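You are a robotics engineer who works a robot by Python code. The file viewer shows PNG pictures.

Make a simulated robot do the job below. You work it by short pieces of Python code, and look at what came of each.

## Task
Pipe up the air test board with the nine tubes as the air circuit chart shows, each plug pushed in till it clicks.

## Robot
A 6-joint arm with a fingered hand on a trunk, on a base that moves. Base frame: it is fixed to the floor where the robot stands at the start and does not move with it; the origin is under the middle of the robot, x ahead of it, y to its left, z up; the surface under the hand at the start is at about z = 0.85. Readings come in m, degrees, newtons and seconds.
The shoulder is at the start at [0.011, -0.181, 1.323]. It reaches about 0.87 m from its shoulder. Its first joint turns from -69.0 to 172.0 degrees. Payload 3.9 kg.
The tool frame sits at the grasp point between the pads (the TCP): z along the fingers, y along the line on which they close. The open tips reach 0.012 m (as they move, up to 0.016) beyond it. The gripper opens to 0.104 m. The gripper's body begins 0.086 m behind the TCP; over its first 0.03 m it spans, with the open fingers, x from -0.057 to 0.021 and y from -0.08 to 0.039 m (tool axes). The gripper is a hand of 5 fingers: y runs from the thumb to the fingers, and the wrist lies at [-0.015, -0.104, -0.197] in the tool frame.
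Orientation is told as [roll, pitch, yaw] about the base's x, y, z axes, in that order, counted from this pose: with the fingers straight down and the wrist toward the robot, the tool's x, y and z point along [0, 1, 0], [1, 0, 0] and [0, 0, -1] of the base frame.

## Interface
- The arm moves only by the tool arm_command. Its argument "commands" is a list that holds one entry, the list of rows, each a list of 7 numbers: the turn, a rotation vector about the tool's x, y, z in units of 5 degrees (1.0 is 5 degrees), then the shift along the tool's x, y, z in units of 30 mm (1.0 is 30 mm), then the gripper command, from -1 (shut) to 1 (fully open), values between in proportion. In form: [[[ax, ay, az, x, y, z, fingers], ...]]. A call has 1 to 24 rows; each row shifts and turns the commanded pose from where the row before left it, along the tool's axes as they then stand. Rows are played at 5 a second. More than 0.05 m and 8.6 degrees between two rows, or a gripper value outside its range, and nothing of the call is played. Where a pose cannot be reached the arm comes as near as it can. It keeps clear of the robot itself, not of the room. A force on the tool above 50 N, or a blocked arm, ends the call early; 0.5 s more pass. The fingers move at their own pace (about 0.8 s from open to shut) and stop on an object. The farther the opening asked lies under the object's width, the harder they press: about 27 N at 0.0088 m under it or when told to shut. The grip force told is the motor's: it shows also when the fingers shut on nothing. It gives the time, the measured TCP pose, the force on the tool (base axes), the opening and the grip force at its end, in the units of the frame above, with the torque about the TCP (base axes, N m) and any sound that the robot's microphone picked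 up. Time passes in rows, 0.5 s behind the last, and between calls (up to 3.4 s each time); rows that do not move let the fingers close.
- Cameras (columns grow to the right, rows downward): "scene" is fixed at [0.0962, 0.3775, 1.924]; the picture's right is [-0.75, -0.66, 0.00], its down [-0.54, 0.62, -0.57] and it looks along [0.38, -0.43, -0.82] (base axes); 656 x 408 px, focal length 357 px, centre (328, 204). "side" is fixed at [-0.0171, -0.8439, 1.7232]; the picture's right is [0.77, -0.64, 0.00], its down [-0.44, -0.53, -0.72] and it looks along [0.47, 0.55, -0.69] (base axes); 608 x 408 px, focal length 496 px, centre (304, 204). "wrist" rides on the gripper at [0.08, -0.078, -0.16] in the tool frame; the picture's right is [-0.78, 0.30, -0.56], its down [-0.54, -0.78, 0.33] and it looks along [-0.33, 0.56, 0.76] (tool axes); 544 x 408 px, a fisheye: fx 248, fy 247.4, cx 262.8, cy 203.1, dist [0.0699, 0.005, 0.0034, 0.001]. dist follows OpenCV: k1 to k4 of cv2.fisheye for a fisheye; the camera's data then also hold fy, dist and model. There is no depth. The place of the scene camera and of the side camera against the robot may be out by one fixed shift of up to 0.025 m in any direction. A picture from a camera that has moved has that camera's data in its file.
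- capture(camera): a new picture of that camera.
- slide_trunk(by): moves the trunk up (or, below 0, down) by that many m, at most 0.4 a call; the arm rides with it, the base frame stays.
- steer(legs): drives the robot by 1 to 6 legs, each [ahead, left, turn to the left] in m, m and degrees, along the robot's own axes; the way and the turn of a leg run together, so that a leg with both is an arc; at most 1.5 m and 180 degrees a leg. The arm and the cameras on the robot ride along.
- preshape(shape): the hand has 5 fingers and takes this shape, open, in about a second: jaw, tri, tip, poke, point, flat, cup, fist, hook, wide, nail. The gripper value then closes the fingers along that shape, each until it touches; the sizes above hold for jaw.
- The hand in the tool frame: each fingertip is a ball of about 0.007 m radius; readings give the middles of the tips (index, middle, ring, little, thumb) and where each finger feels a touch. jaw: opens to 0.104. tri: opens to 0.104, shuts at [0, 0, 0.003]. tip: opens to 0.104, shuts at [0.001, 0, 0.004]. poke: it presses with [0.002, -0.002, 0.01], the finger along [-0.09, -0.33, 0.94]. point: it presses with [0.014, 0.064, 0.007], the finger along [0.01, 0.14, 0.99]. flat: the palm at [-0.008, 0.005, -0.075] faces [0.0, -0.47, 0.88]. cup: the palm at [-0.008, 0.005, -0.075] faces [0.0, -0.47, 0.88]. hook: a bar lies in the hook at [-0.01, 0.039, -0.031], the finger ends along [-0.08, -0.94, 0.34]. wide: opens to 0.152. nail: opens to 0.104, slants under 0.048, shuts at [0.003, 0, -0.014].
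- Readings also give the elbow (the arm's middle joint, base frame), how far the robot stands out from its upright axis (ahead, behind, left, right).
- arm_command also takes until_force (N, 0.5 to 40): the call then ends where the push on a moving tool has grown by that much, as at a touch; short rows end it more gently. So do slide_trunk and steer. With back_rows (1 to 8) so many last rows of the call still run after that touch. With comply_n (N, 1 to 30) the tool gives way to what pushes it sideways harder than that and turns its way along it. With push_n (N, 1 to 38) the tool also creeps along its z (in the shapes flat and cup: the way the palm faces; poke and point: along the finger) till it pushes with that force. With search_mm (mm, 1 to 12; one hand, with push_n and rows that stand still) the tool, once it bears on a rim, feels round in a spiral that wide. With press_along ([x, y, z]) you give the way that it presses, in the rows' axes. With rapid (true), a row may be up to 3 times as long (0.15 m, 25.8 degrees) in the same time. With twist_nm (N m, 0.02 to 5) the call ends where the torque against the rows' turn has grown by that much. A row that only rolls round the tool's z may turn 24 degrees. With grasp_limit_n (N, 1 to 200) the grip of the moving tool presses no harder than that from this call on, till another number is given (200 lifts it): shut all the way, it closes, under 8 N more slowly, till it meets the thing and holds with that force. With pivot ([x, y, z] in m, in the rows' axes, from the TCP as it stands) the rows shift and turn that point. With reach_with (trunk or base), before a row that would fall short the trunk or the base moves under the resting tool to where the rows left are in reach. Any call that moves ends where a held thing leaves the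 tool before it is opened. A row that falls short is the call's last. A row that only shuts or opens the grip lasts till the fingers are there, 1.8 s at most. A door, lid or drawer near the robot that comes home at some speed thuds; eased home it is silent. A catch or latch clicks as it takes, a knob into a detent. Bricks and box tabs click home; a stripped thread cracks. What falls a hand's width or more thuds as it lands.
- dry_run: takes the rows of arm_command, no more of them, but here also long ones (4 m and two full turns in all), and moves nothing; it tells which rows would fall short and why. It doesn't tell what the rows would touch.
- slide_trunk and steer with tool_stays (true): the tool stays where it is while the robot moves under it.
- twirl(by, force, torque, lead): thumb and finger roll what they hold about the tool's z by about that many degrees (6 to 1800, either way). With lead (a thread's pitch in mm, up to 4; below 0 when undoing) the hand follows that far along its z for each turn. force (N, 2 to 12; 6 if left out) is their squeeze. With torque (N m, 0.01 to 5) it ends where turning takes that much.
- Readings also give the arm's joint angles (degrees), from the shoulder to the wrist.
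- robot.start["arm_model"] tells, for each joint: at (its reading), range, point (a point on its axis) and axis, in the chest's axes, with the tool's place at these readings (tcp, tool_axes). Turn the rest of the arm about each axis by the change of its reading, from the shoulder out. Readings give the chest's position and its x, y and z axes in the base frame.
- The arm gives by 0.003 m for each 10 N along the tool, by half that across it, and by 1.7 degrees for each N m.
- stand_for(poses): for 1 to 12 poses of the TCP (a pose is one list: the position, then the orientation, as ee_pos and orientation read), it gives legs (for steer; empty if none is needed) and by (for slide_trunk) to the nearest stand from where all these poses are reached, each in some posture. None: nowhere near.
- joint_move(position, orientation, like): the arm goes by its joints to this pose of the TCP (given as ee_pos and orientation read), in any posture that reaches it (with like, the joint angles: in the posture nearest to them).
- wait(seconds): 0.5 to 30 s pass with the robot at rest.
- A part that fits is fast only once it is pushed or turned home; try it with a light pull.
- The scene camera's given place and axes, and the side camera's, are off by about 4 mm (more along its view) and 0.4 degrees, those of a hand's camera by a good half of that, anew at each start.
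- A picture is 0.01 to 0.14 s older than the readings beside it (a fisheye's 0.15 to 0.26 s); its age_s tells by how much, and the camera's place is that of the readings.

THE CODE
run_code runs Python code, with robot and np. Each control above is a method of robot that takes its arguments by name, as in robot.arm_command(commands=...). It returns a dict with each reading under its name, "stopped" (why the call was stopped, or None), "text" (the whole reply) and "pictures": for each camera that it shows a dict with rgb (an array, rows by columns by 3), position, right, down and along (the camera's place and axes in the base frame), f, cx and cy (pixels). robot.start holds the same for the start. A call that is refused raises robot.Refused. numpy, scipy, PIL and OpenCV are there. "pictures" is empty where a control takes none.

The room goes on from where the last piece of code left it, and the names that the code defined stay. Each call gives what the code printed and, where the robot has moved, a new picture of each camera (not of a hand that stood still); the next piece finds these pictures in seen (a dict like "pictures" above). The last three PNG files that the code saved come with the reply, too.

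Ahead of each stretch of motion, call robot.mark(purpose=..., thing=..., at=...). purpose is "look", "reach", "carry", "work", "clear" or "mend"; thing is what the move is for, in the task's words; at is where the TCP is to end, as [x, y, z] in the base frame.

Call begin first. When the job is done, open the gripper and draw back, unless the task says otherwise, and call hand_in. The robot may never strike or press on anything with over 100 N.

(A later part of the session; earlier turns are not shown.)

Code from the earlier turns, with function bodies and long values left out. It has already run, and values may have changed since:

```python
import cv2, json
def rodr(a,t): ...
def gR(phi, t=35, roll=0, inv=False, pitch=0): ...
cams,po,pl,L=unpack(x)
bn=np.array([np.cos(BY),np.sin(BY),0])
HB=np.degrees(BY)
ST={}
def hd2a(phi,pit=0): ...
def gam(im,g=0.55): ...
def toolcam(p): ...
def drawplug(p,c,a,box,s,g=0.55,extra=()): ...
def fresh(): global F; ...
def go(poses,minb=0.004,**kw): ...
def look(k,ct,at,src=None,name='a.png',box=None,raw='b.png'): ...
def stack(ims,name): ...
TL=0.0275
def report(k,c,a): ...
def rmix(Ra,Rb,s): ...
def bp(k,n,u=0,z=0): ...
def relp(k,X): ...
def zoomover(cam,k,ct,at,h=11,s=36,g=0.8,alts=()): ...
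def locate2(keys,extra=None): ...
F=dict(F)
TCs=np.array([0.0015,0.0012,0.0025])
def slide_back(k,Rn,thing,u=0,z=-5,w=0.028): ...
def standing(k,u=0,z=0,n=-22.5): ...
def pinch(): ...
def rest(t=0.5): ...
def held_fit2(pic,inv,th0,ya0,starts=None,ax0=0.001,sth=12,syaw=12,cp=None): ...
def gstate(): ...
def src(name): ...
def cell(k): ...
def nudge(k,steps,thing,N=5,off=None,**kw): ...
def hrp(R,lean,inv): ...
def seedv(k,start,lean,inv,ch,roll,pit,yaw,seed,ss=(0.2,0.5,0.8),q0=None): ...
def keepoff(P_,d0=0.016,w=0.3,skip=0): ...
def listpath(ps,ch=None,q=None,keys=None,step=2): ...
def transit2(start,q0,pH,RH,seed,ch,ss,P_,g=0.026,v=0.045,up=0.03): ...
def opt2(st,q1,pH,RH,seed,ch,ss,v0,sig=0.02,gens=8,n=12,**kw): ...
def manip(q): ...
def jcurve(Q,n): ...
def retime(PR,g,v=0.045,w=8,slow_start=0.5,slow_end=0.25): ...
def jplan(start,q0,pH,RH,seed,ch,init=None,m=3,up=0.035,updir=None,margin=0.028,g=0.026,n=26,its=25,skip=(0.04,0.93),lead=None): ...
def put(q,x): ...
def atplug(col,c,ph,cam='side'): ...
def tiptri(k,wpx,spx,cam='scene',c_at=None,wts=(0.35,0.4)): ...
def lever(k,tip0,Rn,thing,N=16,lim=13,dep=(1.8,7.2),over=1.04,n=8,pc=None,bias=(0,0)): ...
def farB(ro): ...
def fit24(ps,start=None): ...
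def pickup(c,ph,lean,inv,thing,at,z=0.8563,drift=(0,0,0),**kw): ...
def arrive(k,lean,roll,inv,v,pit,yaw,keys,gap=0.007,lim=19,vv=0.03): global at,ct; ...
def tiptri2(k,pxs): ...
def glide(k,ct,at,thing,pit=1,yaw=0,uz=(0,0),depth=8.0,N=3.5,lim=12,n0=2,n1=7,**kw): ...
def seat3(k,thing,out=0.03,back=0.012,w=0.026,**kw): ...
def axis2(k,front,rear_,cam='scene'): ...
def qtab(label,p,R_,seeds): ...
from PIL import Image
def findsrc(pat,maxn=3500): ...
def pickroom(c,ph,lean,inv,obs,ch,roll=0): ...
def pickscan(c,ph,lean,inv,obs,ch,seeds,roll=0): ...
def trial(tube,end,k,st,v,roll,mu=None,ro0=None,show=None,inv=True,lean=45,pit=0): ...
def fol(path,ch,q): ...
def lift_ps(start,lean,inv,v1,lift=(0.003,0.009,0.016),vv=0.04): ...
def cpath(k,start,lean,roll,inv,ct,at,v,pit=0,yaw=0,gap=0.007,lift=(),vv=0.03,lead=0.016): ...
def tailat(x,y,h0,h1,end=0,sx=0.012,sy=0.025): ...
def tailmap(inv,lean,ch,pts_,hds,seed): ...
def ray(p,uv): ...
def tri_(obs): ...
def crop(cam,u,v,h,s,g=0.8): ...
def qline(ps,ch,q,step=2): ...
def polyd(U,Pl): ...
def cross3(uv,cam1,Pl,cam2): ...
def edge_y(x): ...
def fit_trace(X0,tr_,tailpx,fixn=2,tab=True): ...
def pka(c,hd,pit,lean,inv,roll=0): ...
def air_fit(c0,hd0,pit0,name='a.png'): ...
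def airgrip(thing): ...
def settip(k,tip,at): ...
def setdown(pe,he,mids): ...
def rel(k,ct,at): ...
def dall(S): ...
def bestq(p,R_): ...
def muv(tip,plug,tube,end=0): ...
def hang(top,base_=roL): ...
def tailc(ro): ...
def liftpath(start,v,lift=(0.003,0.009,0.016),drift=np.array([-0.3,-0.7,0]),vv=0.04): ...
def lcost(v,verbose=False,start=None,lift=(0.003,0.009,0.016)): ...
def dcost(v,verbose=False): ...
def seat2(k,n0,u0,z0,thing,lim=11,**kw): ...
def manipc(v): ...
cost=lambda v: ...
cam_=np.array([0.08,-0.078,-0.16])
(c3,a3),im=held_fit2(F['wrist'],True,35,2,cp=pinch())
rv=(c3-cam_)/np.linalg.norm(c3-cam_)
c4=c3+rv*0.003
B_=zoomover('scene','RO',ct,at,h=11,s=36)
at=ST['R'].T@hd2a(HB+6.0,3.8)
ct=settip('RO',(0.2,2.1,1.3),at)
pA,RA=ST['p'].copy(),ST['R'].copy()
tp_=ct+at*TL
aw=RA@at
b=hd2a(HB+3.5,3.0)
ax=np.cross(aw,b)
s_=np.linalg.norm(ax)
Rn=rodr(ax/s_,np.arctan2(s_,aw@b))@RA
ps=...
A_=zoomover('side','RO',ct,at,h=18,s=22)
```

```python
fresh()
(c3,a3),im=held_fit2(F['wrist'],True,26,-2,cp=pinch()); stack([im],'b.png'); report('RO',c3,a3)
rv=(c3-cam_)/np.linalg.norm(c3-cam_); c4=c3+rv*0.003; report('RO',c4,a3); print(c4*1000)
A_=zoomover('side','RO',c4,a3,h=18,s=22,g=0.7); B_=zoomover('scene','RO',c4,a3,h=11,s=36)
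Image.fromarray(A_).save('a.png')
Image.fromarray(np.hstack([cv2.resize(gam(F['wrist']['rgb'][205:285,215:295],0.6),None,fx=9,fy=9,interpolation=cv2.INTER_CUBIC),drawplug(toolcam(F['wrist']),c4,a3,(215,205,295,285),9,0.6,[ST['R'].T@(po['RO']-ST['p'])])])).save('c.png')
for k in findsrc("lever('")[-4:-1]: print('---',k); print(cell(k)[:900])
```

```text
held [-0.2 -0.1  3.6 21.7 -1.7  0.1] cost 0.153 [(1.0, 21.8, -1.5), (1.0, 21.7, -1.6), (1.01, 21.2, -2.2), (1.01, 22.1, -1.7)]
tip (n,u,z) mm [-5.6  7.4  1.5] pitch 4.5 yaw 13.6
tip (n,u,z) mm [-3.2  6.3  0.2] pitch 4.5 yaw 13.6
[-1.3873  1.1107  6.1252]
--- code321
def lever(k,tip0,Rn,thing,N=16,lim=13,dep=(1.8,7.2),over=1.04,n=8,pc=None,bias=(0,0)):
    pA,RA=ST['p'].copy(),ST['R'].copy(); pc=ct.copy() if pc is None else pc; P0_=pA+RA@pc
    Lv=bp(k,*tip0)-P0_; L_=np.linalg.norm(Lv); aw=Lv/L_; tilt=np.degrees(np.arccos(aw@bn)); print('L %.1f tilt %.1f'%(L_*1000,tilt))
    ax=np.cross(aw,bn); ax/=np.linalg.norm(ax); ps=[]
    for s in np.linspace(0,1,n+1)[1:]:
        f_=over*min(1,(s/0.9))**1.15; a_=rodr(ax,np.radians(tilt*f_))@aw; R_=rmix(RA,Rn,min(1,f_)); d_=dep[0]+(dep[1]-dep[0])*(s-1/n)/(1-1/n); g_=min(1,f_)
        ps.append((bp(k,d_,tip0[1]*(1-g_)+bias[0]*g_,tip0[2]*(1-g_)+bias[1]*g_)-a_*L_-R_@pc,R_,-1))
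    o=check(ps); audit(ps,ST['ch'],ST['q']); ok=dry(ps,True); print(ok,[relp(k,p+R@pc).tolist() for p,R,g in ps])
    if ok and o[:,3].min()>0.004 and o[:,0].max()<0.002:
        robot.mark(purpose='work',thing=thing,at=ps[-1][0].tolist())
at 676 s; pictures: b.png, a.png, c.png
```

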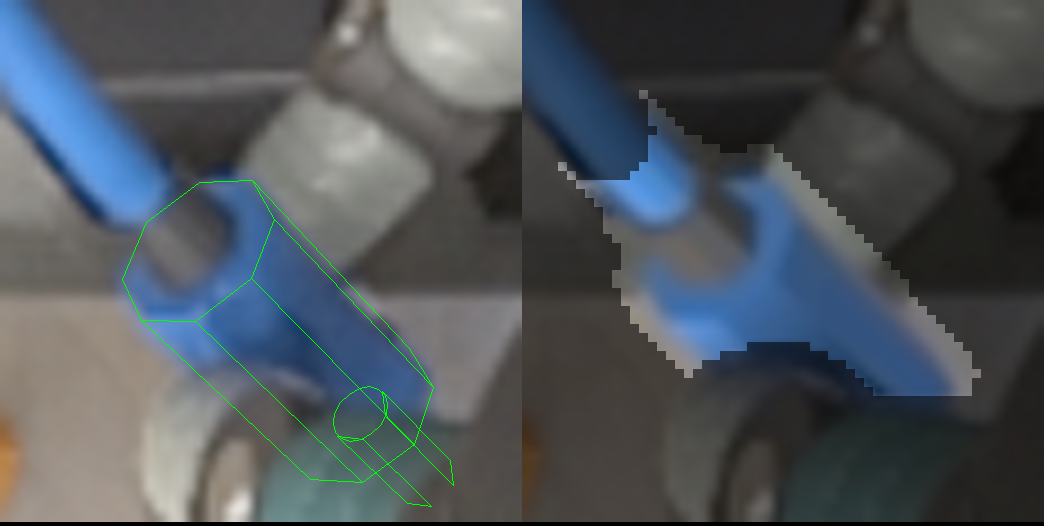

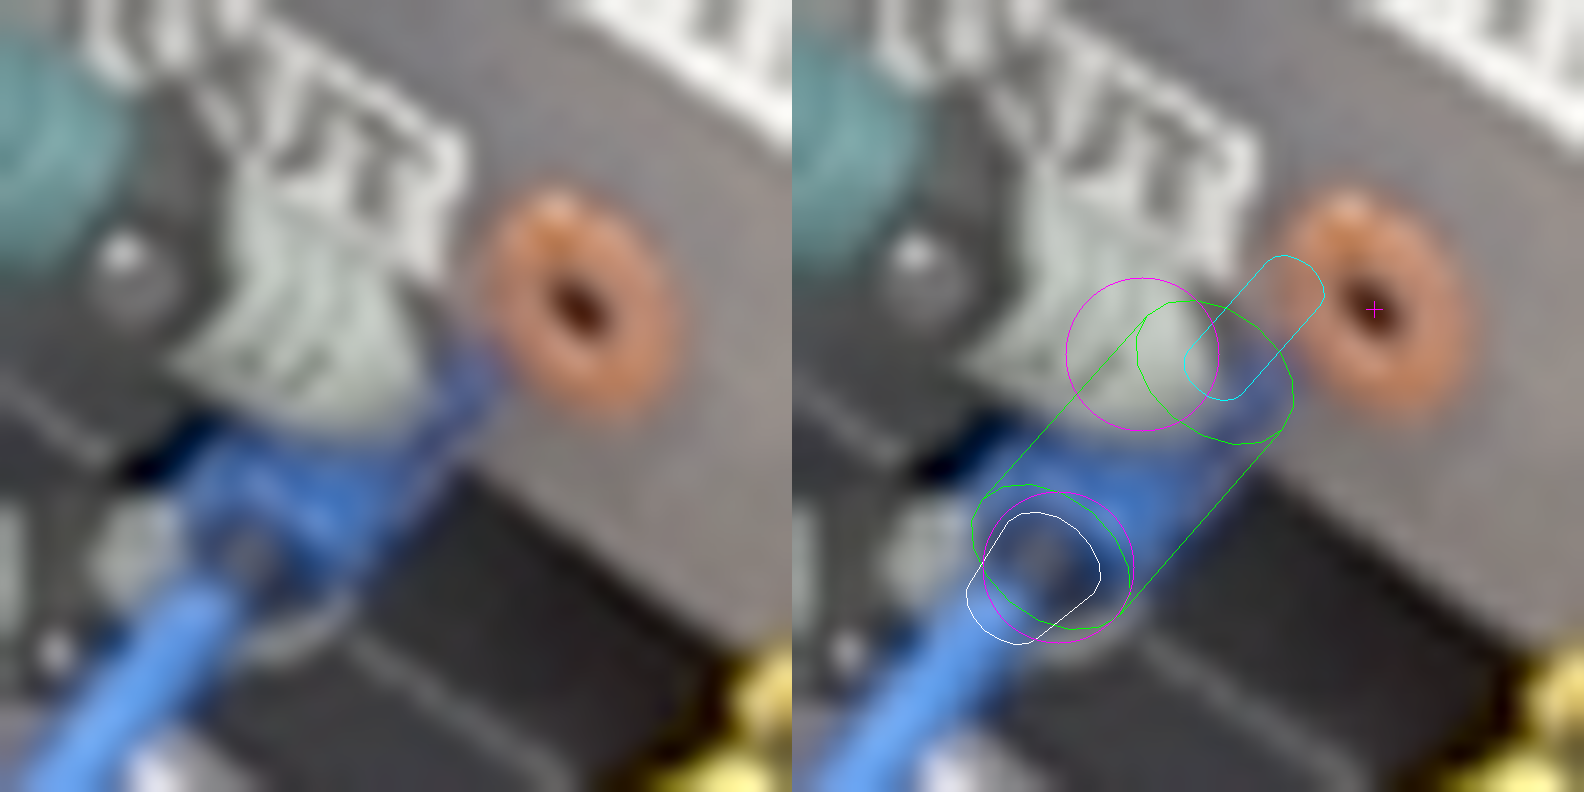

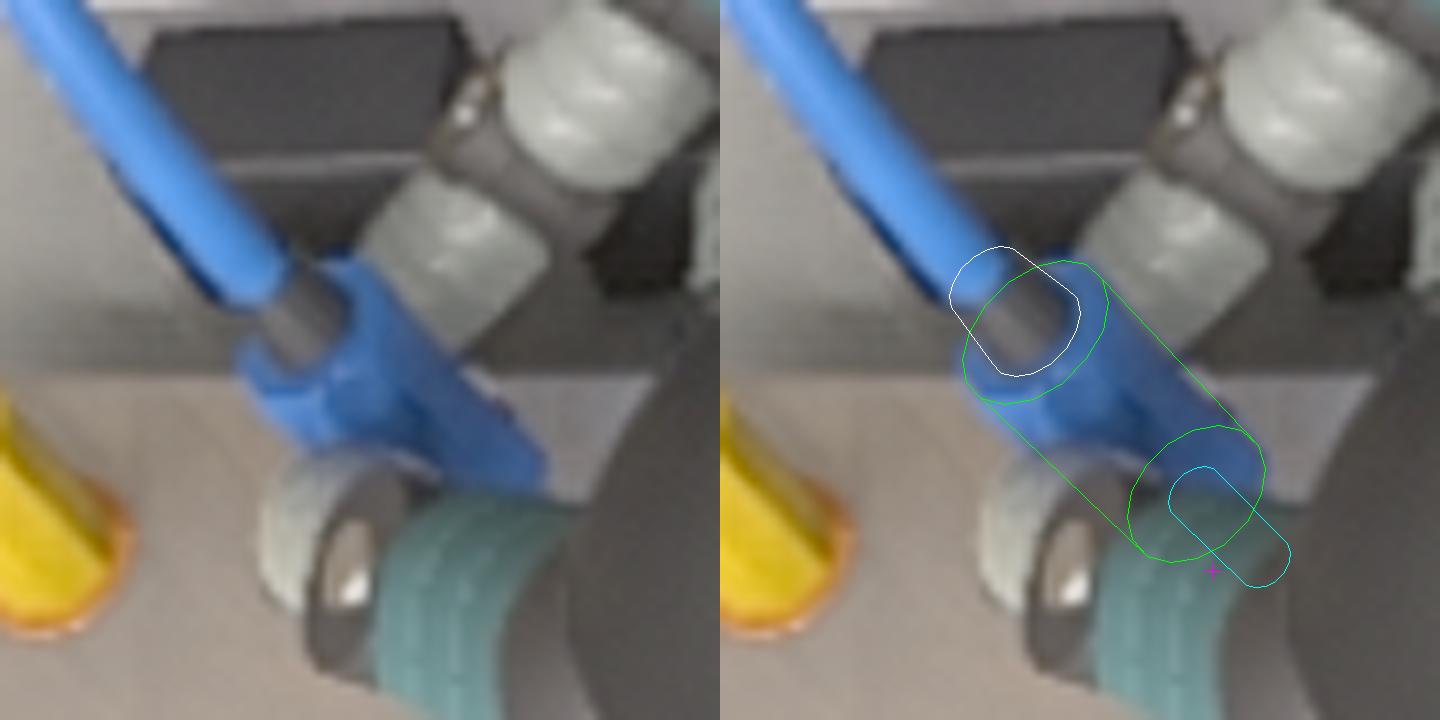

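```python
F['wrist']=robot.capture(camera='wrist')['pictures']['wrist']
(c3,a3),im=held_fit2(F['wrist'],True,20.5,-1.7,cp=pinch()); rv=(c3-cam_)/np.linalg.norm(c3-cam_); at=a3; d=rel('RO',c3+rv*0.003,at)+[0,0.4,0.6]; ct=settip('RO',d,at); report('RO',ct,at)
if 4<d[1]<10 and abs(d[2])<3:
    pA,RA=ST['p'].copy(),ST['R'].copy(); tp_=ct+at*TL; ue=-1.3
    tg=[(-3.2,d[1]*0.5+ue*0.5,d[2]*0.5),(-3.0,ue+0.3,0),(-2.3,ue,0),(-1.3,ue,0),(-0.2,ue+0.2,0),(1.0,ue+0.5,0),(2.2,ue+0.8,0),(3.4,ue+1.1,0),(4.4,ue+1.3,0)]
    ps=[(bp('RO',*t_)-RA@tp_,RA,-1) for t_ in tg]
    robot.mark(purpose='mend',thing='blue tube other plug',at=[float(x) for x in ps[-1][0]])
    r=go(ps,until_force=3.5,grasp_limit_n=18); gstate(); rest(); fresh(); gstate(); print(ST['r']['wrist_force']); locate2(['SU','SD','A4','B4']); report('RO',ct,at)
    (c3,a3),im=held_fit2(F['wrist'],True,21,-1.7,cp=pinch()); rv=(c3-cam_)/np.linalg.norm(c3-cam_); c4=c3+rv*0.003; report('RO',c4,a3)
    Image.fromarray(zoomover('side','RO',c4,a3,h=18,s=22,g=0.7)).save('a.png')
    Image.fromarray(np.hstack([cv2.resize(gam(F['wrist']['rgb'][205:285,215:295],0.6),None,fx=9,fy=9,interpolation=cv2.INTER_CUBIC),drawplug(toolcam(F['wrist']),c4,a3,(215,205,295,285),9,0.6,[ST['R'].T@(po['RO']-ST['p'])])])).save('c.png')
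```

```text
held [-0.1  0.1  3.6 20.6 -1.1 -1. ] cost 0.172 [(1.0, 20.3, -1.4), (1.0, 20.8, -1.0), (1.01, 20.8, -0.8), (1.06, 17.9, -3.6)]
tip (n,u,z) mm [-3.3  7.3  0.4] pitch 4.0 yaw 14.7
rows 9 ikerr 0.0000 limit margin 20 maxdq 1 board 0.008 table 0.150 min j4 71 min|j6| 92 end [56, -3, 71, -38, -92, -131]
t 682.8 p [0.6448, -0.4883, 1.1089] o [-41.4, 81.9, 80.6] F [-0.3, 0.0, -0.4] w 0.0117 15.1 q [56, -3, 72, -39, -92, -131] | touch: [[0.0093, 0.0043, 0.0028], -, -, -, [-0.0011, -0.0068, 0.0015]] / joints allow a turn about the tool's z of: [100.0, -80.0] / stops so far: 1, the hardest at 84 N / stopped in row 9: the force on the tool changed by as much as was asked; the commanded pose now lies on the row's line, as far along as the tool got
   off goal mm [-1.4 -2.1 -0.7] deg [-0.1  0.  -0. ]
t 682.8 w 11.7 g 15.1 tips 15.9 [11.8  7.6  2. ] [-5.2 -8.3  1.4] [[0.0093, 0.0043, 0.0028], -, -, -, [-0.0011, -0.0068, 0.0015]]
t 683.4 w 10.8 g 13.4 tips 24.4 [ 1.2 12.5  3.8] [  4.5 -11.9   3. ] [[0.0021, 0.0082, 0.0042], -, -, -, [0.0031, -0.0063, 0.0032]]
[-3.7, 0.8, -2.5]
hand [ 0.6452 -0.4874  1.1082] shift [ 1.1  0.4 -0.4] ['SD', 'A4', 'B4']
tip (n,u,z) mm [ 3.4 -1.2 -1.4] pitch 3.9 yaw 14.7
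held [ 1.2  1.4  3.7 20.5 -2.5  0.6] cost 0.238 [(1.0, 17.9, -3.7), (1.02, 22.3, -1.0), (1.03, 21.4, -2.6), (1.09, 15.3, -7.9)]
tip (n,u,z) mm [ 2.3 -2.4 -2.8] pitch 5.3 yaw 14.6
at 684 s; pictures: scene, wrist, side, a.png, c.png
```

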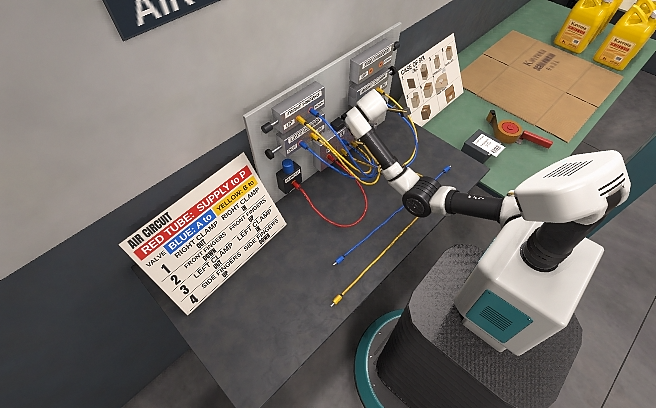

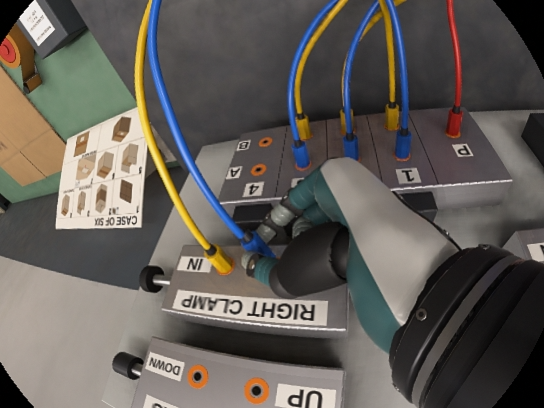

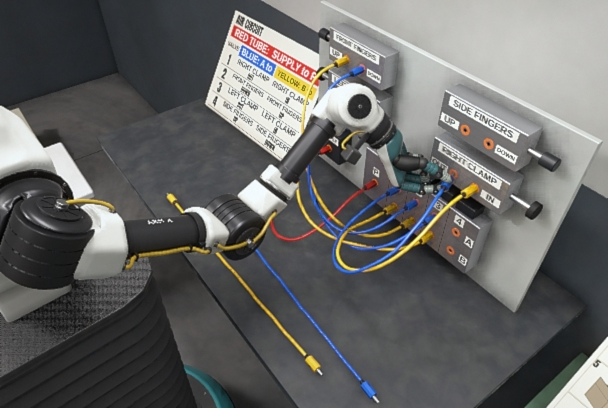

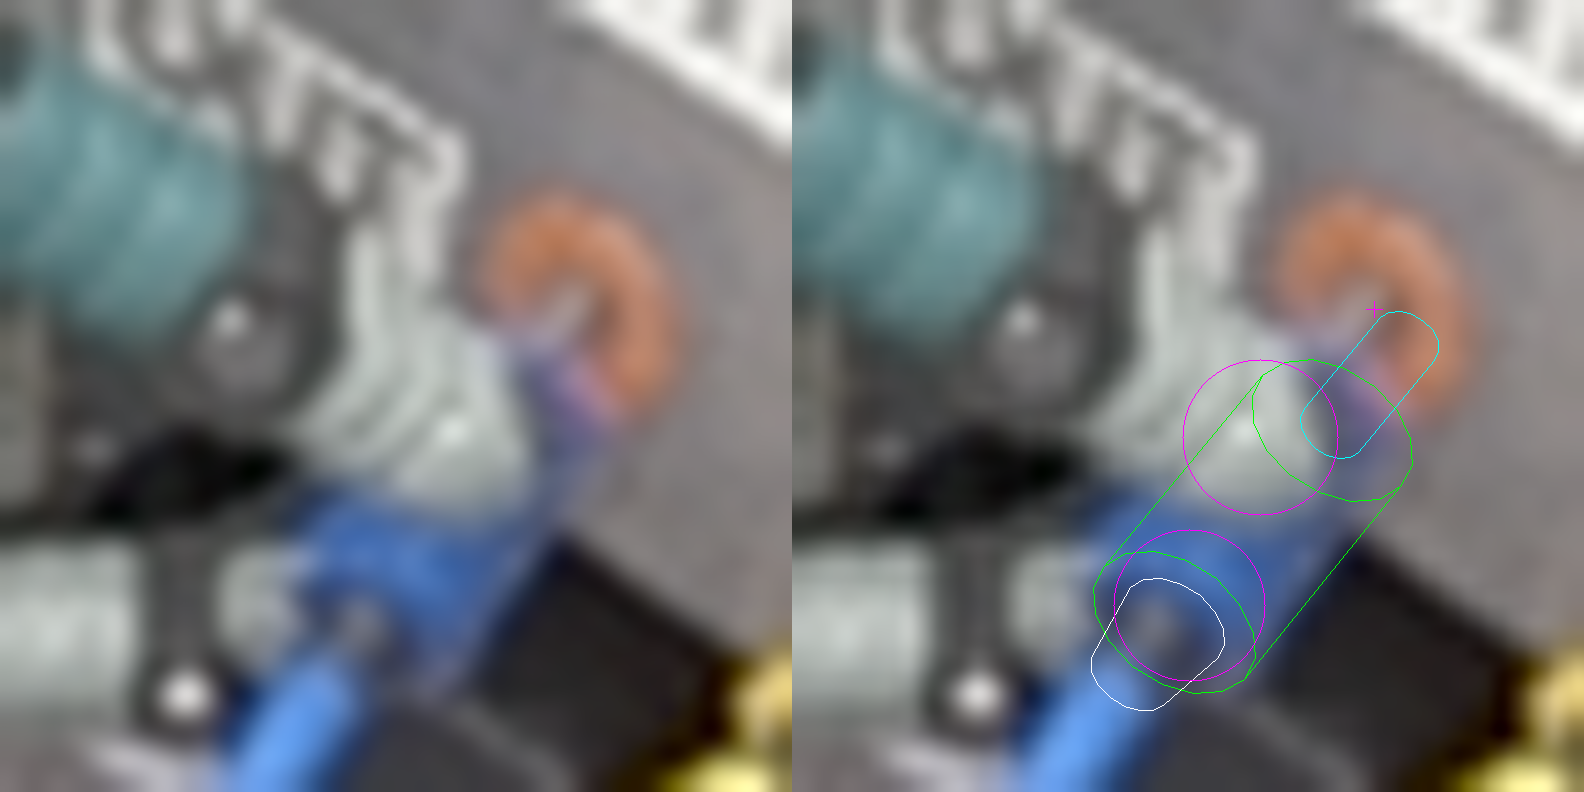

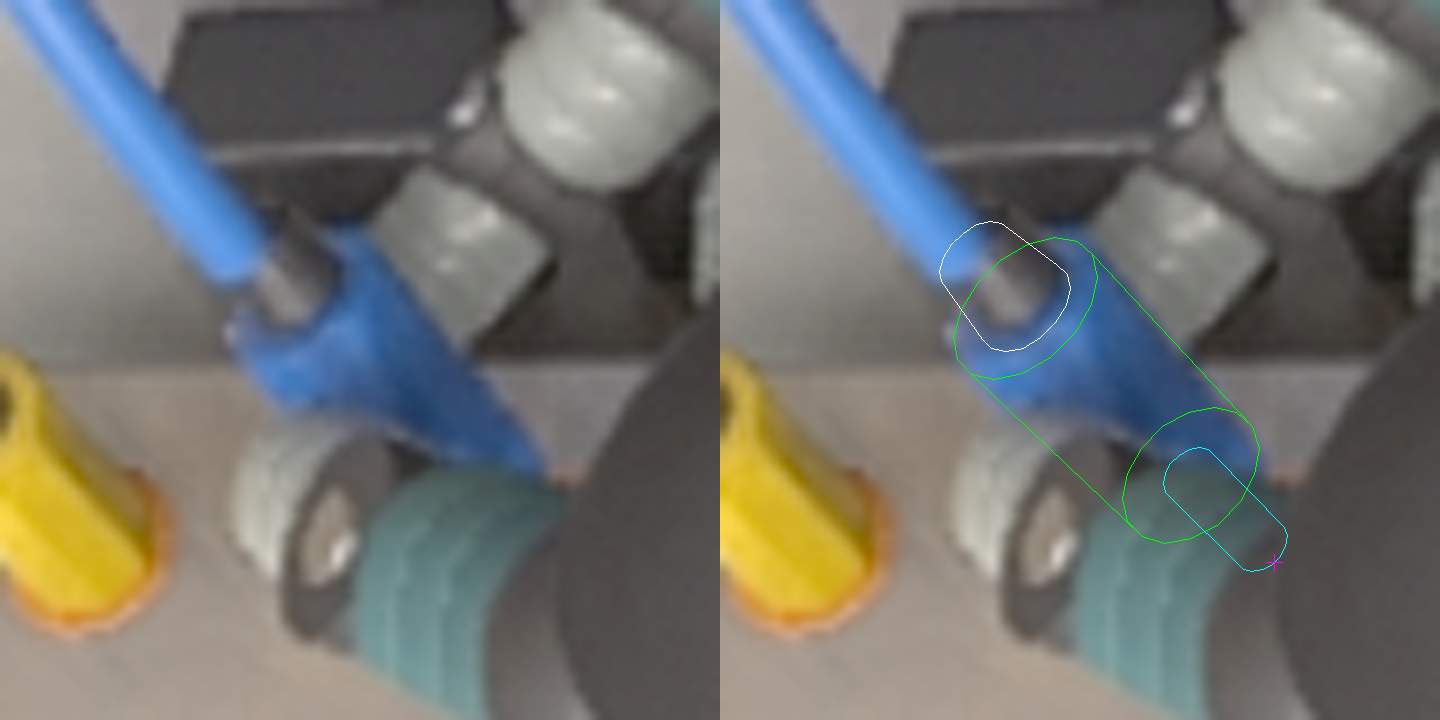

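```python
pc=np.array([0.0024,0.0009,0.0043]); print(relp('RO',ST['p']+ST['R']@pc))
r=lever('RO',(2.0,0,0),gR(HB,39,-82,True),'blue plug into RIGHT CLAMP OUT',N=10,lim=11,dep=(2.3,7.5),over=1.08,n=8,pc=pc)
rest(); fresh(); gstate(); print(ST['r']['wrist_force']); locate2(['SU','SD','A4','B4']); print(relp('RO',ST['p']+ST['R']@pc))
(c3,a3),im=held_fit2(F['wrist'],True,37,0,cp=pinch()); rv=(c3-cam_)/np.linalg.norm(c3-cam_); c4=c3+rv*0.003; report('RO',c4,a3)
Image.fromarray(zoomover('side','RO',c4,a3,h=18,s=22,g=0.7)).save('a.png')
Image.fromarray(np.hstack([cv2.resize(gam(F['wrist']['rgb'][205:285,215:295],0.6),None,fx=9,fy=9,interpolation=cv2.INTER_CUBIC),drawplug(toolcam(F['wrist']),c4,a3,(215,205,295,285),9,0.6,[ST['R'].T@(po['RO']-ST['p'])])])).save('c.png')
```

```text
[-27.2  -9.4  -3.8]
L 30.9 tilt 19.1
rows 8 ikerr 0.0000 limit margin 20 maxdq 1 board 0.010 table 0.152 min j4 72 min|j6| 92 end [55, -3, 73, -37, -92, -134]
rows 8 err 0.0000 margin 20 maxdq 1 board 0.010 table 0.152 plugs 0.047 j2 -3 j4 72 end [55, -3, 73, -37, -92, -134] {'B3': (16, 7)}
True [[-27.3, -8.4, -3.3], [-26.9, -7.1, -2.8], [-26.5, -5.8, -2.3], [-26.1, -4.3, -1.7], [-25.5, -2.8, -1.1], [-24.9, -1.2, -0.5], [-24.2, 0.4, 0.2], [-23.4, 0.8, 0.3]]
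t 686.5 p [0.6465, -0.479, 1.1138] o [-37.6, 82.0, 87.1] F [-2.8, -1.7, -2.5] w 0.0131 11.0 q [56, -4, 73, -38, -92, -134] | touch: [[0.0017, 0.0082, 0.0034], -, -, -, [0.0019, -0.0071, 0.0028]] / joints allow a turn about the tool's z of: [100.0, -70.0] / stops so far: 1, the hardest at 84 N
   off goal mm [-2.9 -1.5  1.6] deg [ 0.   0.2 -0.6]
t 686.5 w 13.1 g 11.0 tips 23.0 [ 2.1 11.3  4.1] [  2.2 -11.7   2.3] [[0.0017, 0.0082, 0.0034], -, -, -, [0.0019, -0.0071, 0.0028]]
t 687.0 w 13.1 g 11.3 tips 23.0 [ 2.1 11.3  4.1] [  2.2 -11.7   2.3] [[0.0019, 0.0079, 0.0038], -, -, -, [0.0014, -0.0072, 0.0026]]
[-3.6, -1.4, -1.9]
hand [ 0.648  -0.4777  1.1135] shift [ 0.6  1.6 -0.1] ['SU', 'SD', 'A4', 'B4']
[-24.8   0.4   1.5]
held [ 2.9  0.4  3.3 38.7  2.1 36.5] cost 0.209 [(1.0, 38.4, 2.1), (1.0, 38.4, 1.6), (1.01, 39.2, 2.6), (1.08, 35.3, 0.2)]
tip (n,u,z) mm [ 4.2 -0.2 -0.3] pitch -2.2 yaw 0.1
at 687 s; pictures: scene, wrist, side, a.png, c.png
```

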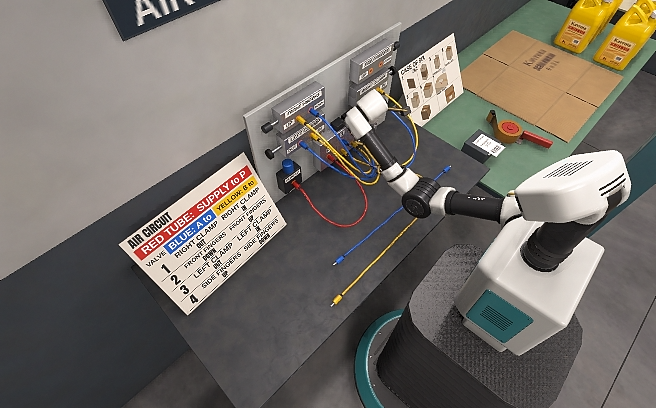

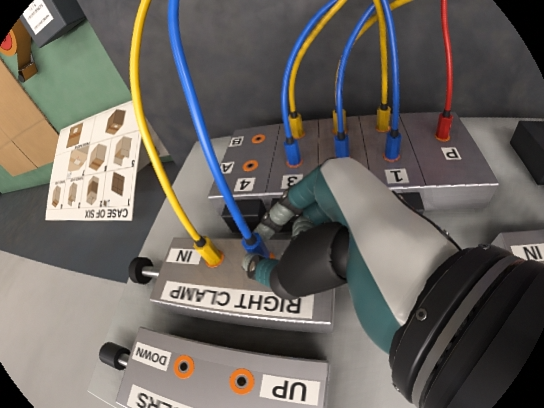

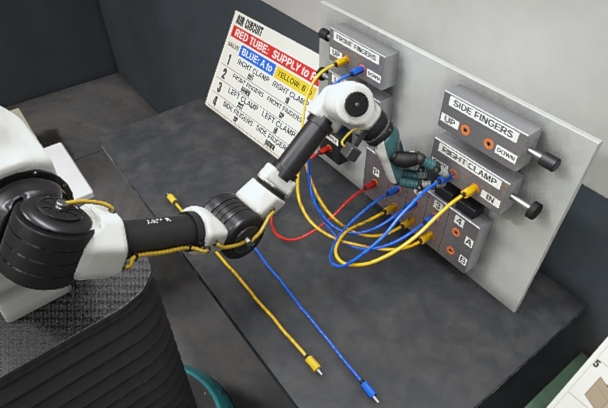

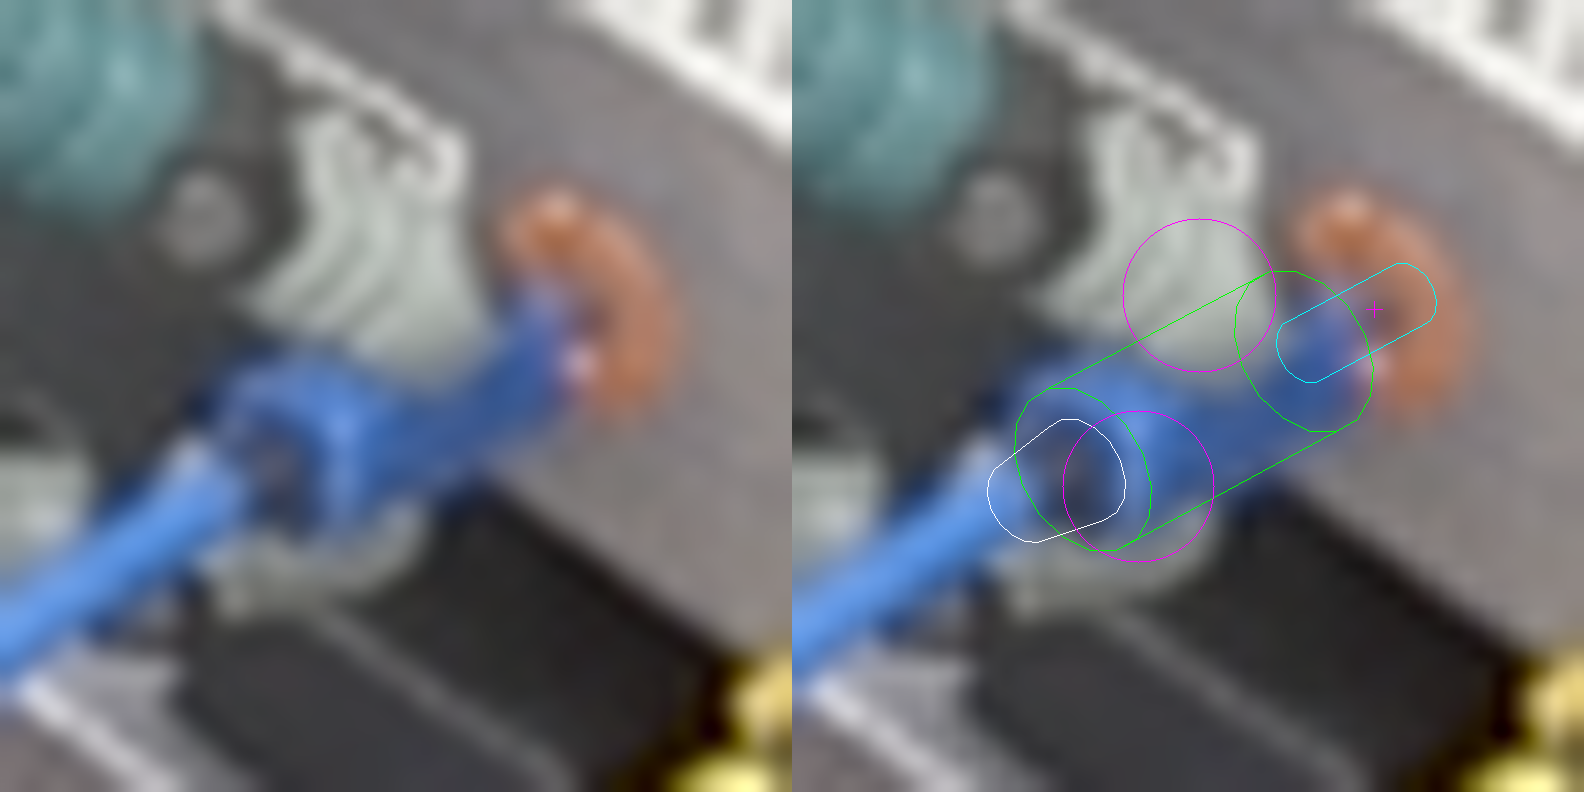

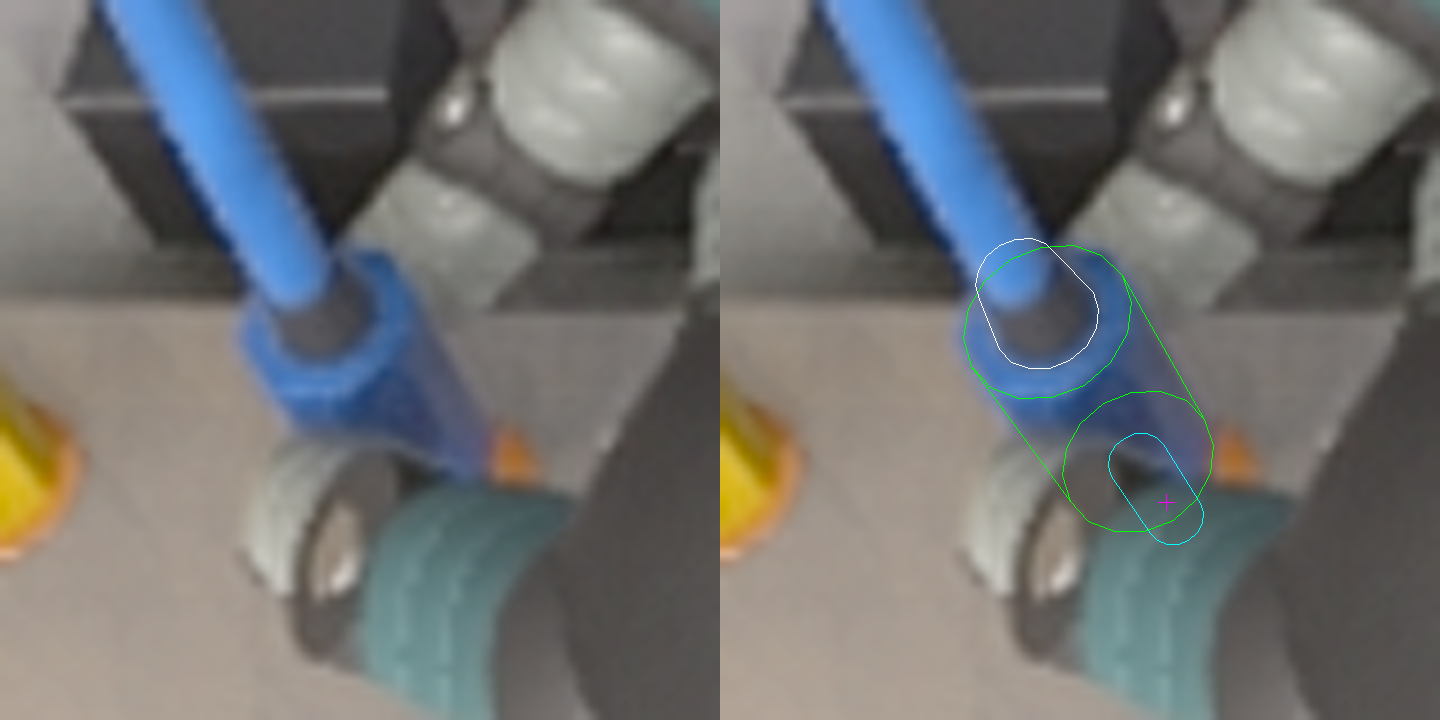

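```python
ct,at=c4.copy(),a3.copy()
r=nudge('RO',[(0.8,-0.3,-0.5),(1.7,-0.6,-1.0),(2.5,-0.6,-1.2)],'blue plug into RIGHT CLAMP OUT',N=5,grasp_limit_n=11)
rest(); fresh(); gstate(); Fw=np.array(ST['r']['wrist_force']); print(Fw); locate2(['SU','SD','A4','B4']); report('RO',ct,at); d=rel('RO',ct,at)
Image.fromarray(zoomover('side','RO',ct,at,h=18,s=22)).save('b.png')
if d[0]>4.6 and -Fw@bn>2:
    r=slide_back('RO',gR(HB,42,-82,True),'blue plug in RIGHT CLAMP OUT: fingers behind its shoulder',u=-2.5,z=-3.0,w=0.026)
    if r:
        rest(); fresh(); locate2(['SU','SD','A4','B4']); gstate(); print('pinch',relp('RO',ST['p']+ST['R']@TCs),ST['r']['wrist_force']); look('RO',*standing('RO',-2,-2),F)
```

```text
t 688.1 p [0.6488, -0.4785, 1.1127] o [-38.2, 82.0, 86.7] F [-3.8, -1.4, -1.0] w 0.0131 10.9 q [56, -4, 72, -38, -92, -133] | touch: [[0.002, 0.0072, 0.0024], -, -, -, [0.0025, -0.0062, 0.003]] / joints allow a turn about the tool's z of: [100.0, -70.0] / stops so far: 1, the hardest at 84 N
   off goal mm [-1.7  0.   0.4] deg [-0.1 -0.1  0.2]
moved [ 0.8 -0.7 -0.8]
t 688.6 w 13.1 g 10.7 tips 25.7 [ 1.5 12.8  3.1] [  1.7 -12.9   2.9] [[0.0016, 0.0069, 0.0033], -, -, -, [0.002, -0.0066, 0.0028]]
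[-3.8 -1.7 -0.8]
hand [ 0.651  -0.4782  1.1127] shift [ 1.5  1.6 -0.4] ['SU', 'SD', 'A4', 'B4']
tip (n,u,z) mm [ 7.2 -0.5 -0.9] pitch -2.1 yaw 0.1
rows 5 ikerr 0.0000 limit margin 19 maxdq 5 board 0.006 table 0.130 min j4 71 min|j6| 91 end [51, -3, 82, -35, -94, -139]
t 691.2 p [0.6242, -0.4833, 1.1095] o [-41.7, 81.7, 87.0] F [0.3, 0.2, 0.0] w 0.0269 0.1 q [50, -3, 84, -35, -94, -140] | joints allow a turn about the tool's z of: [110.0, -60.0] / stops so far: 1, the hardest at 84 N
   off goal mm [-2.6 -2.   0.6] deg [0.3 0.  0.4]
hand [ 0.626  -0.4822  1.1095] shift [0.9 0.4 0.5] ['SU', 'SD', 'A4', 'B4']
t 691.7 w 26.9 g 0.0 tips 40.5 [ 0.6 20.2  4. ] [  0.1 -20.3   3. ] None
pinch [-46.7  -3.4  -2.5] [-1.0, -1.1, 0.3]
at 692 s; pictures: scene, wrist, side, b.png, a.png
```

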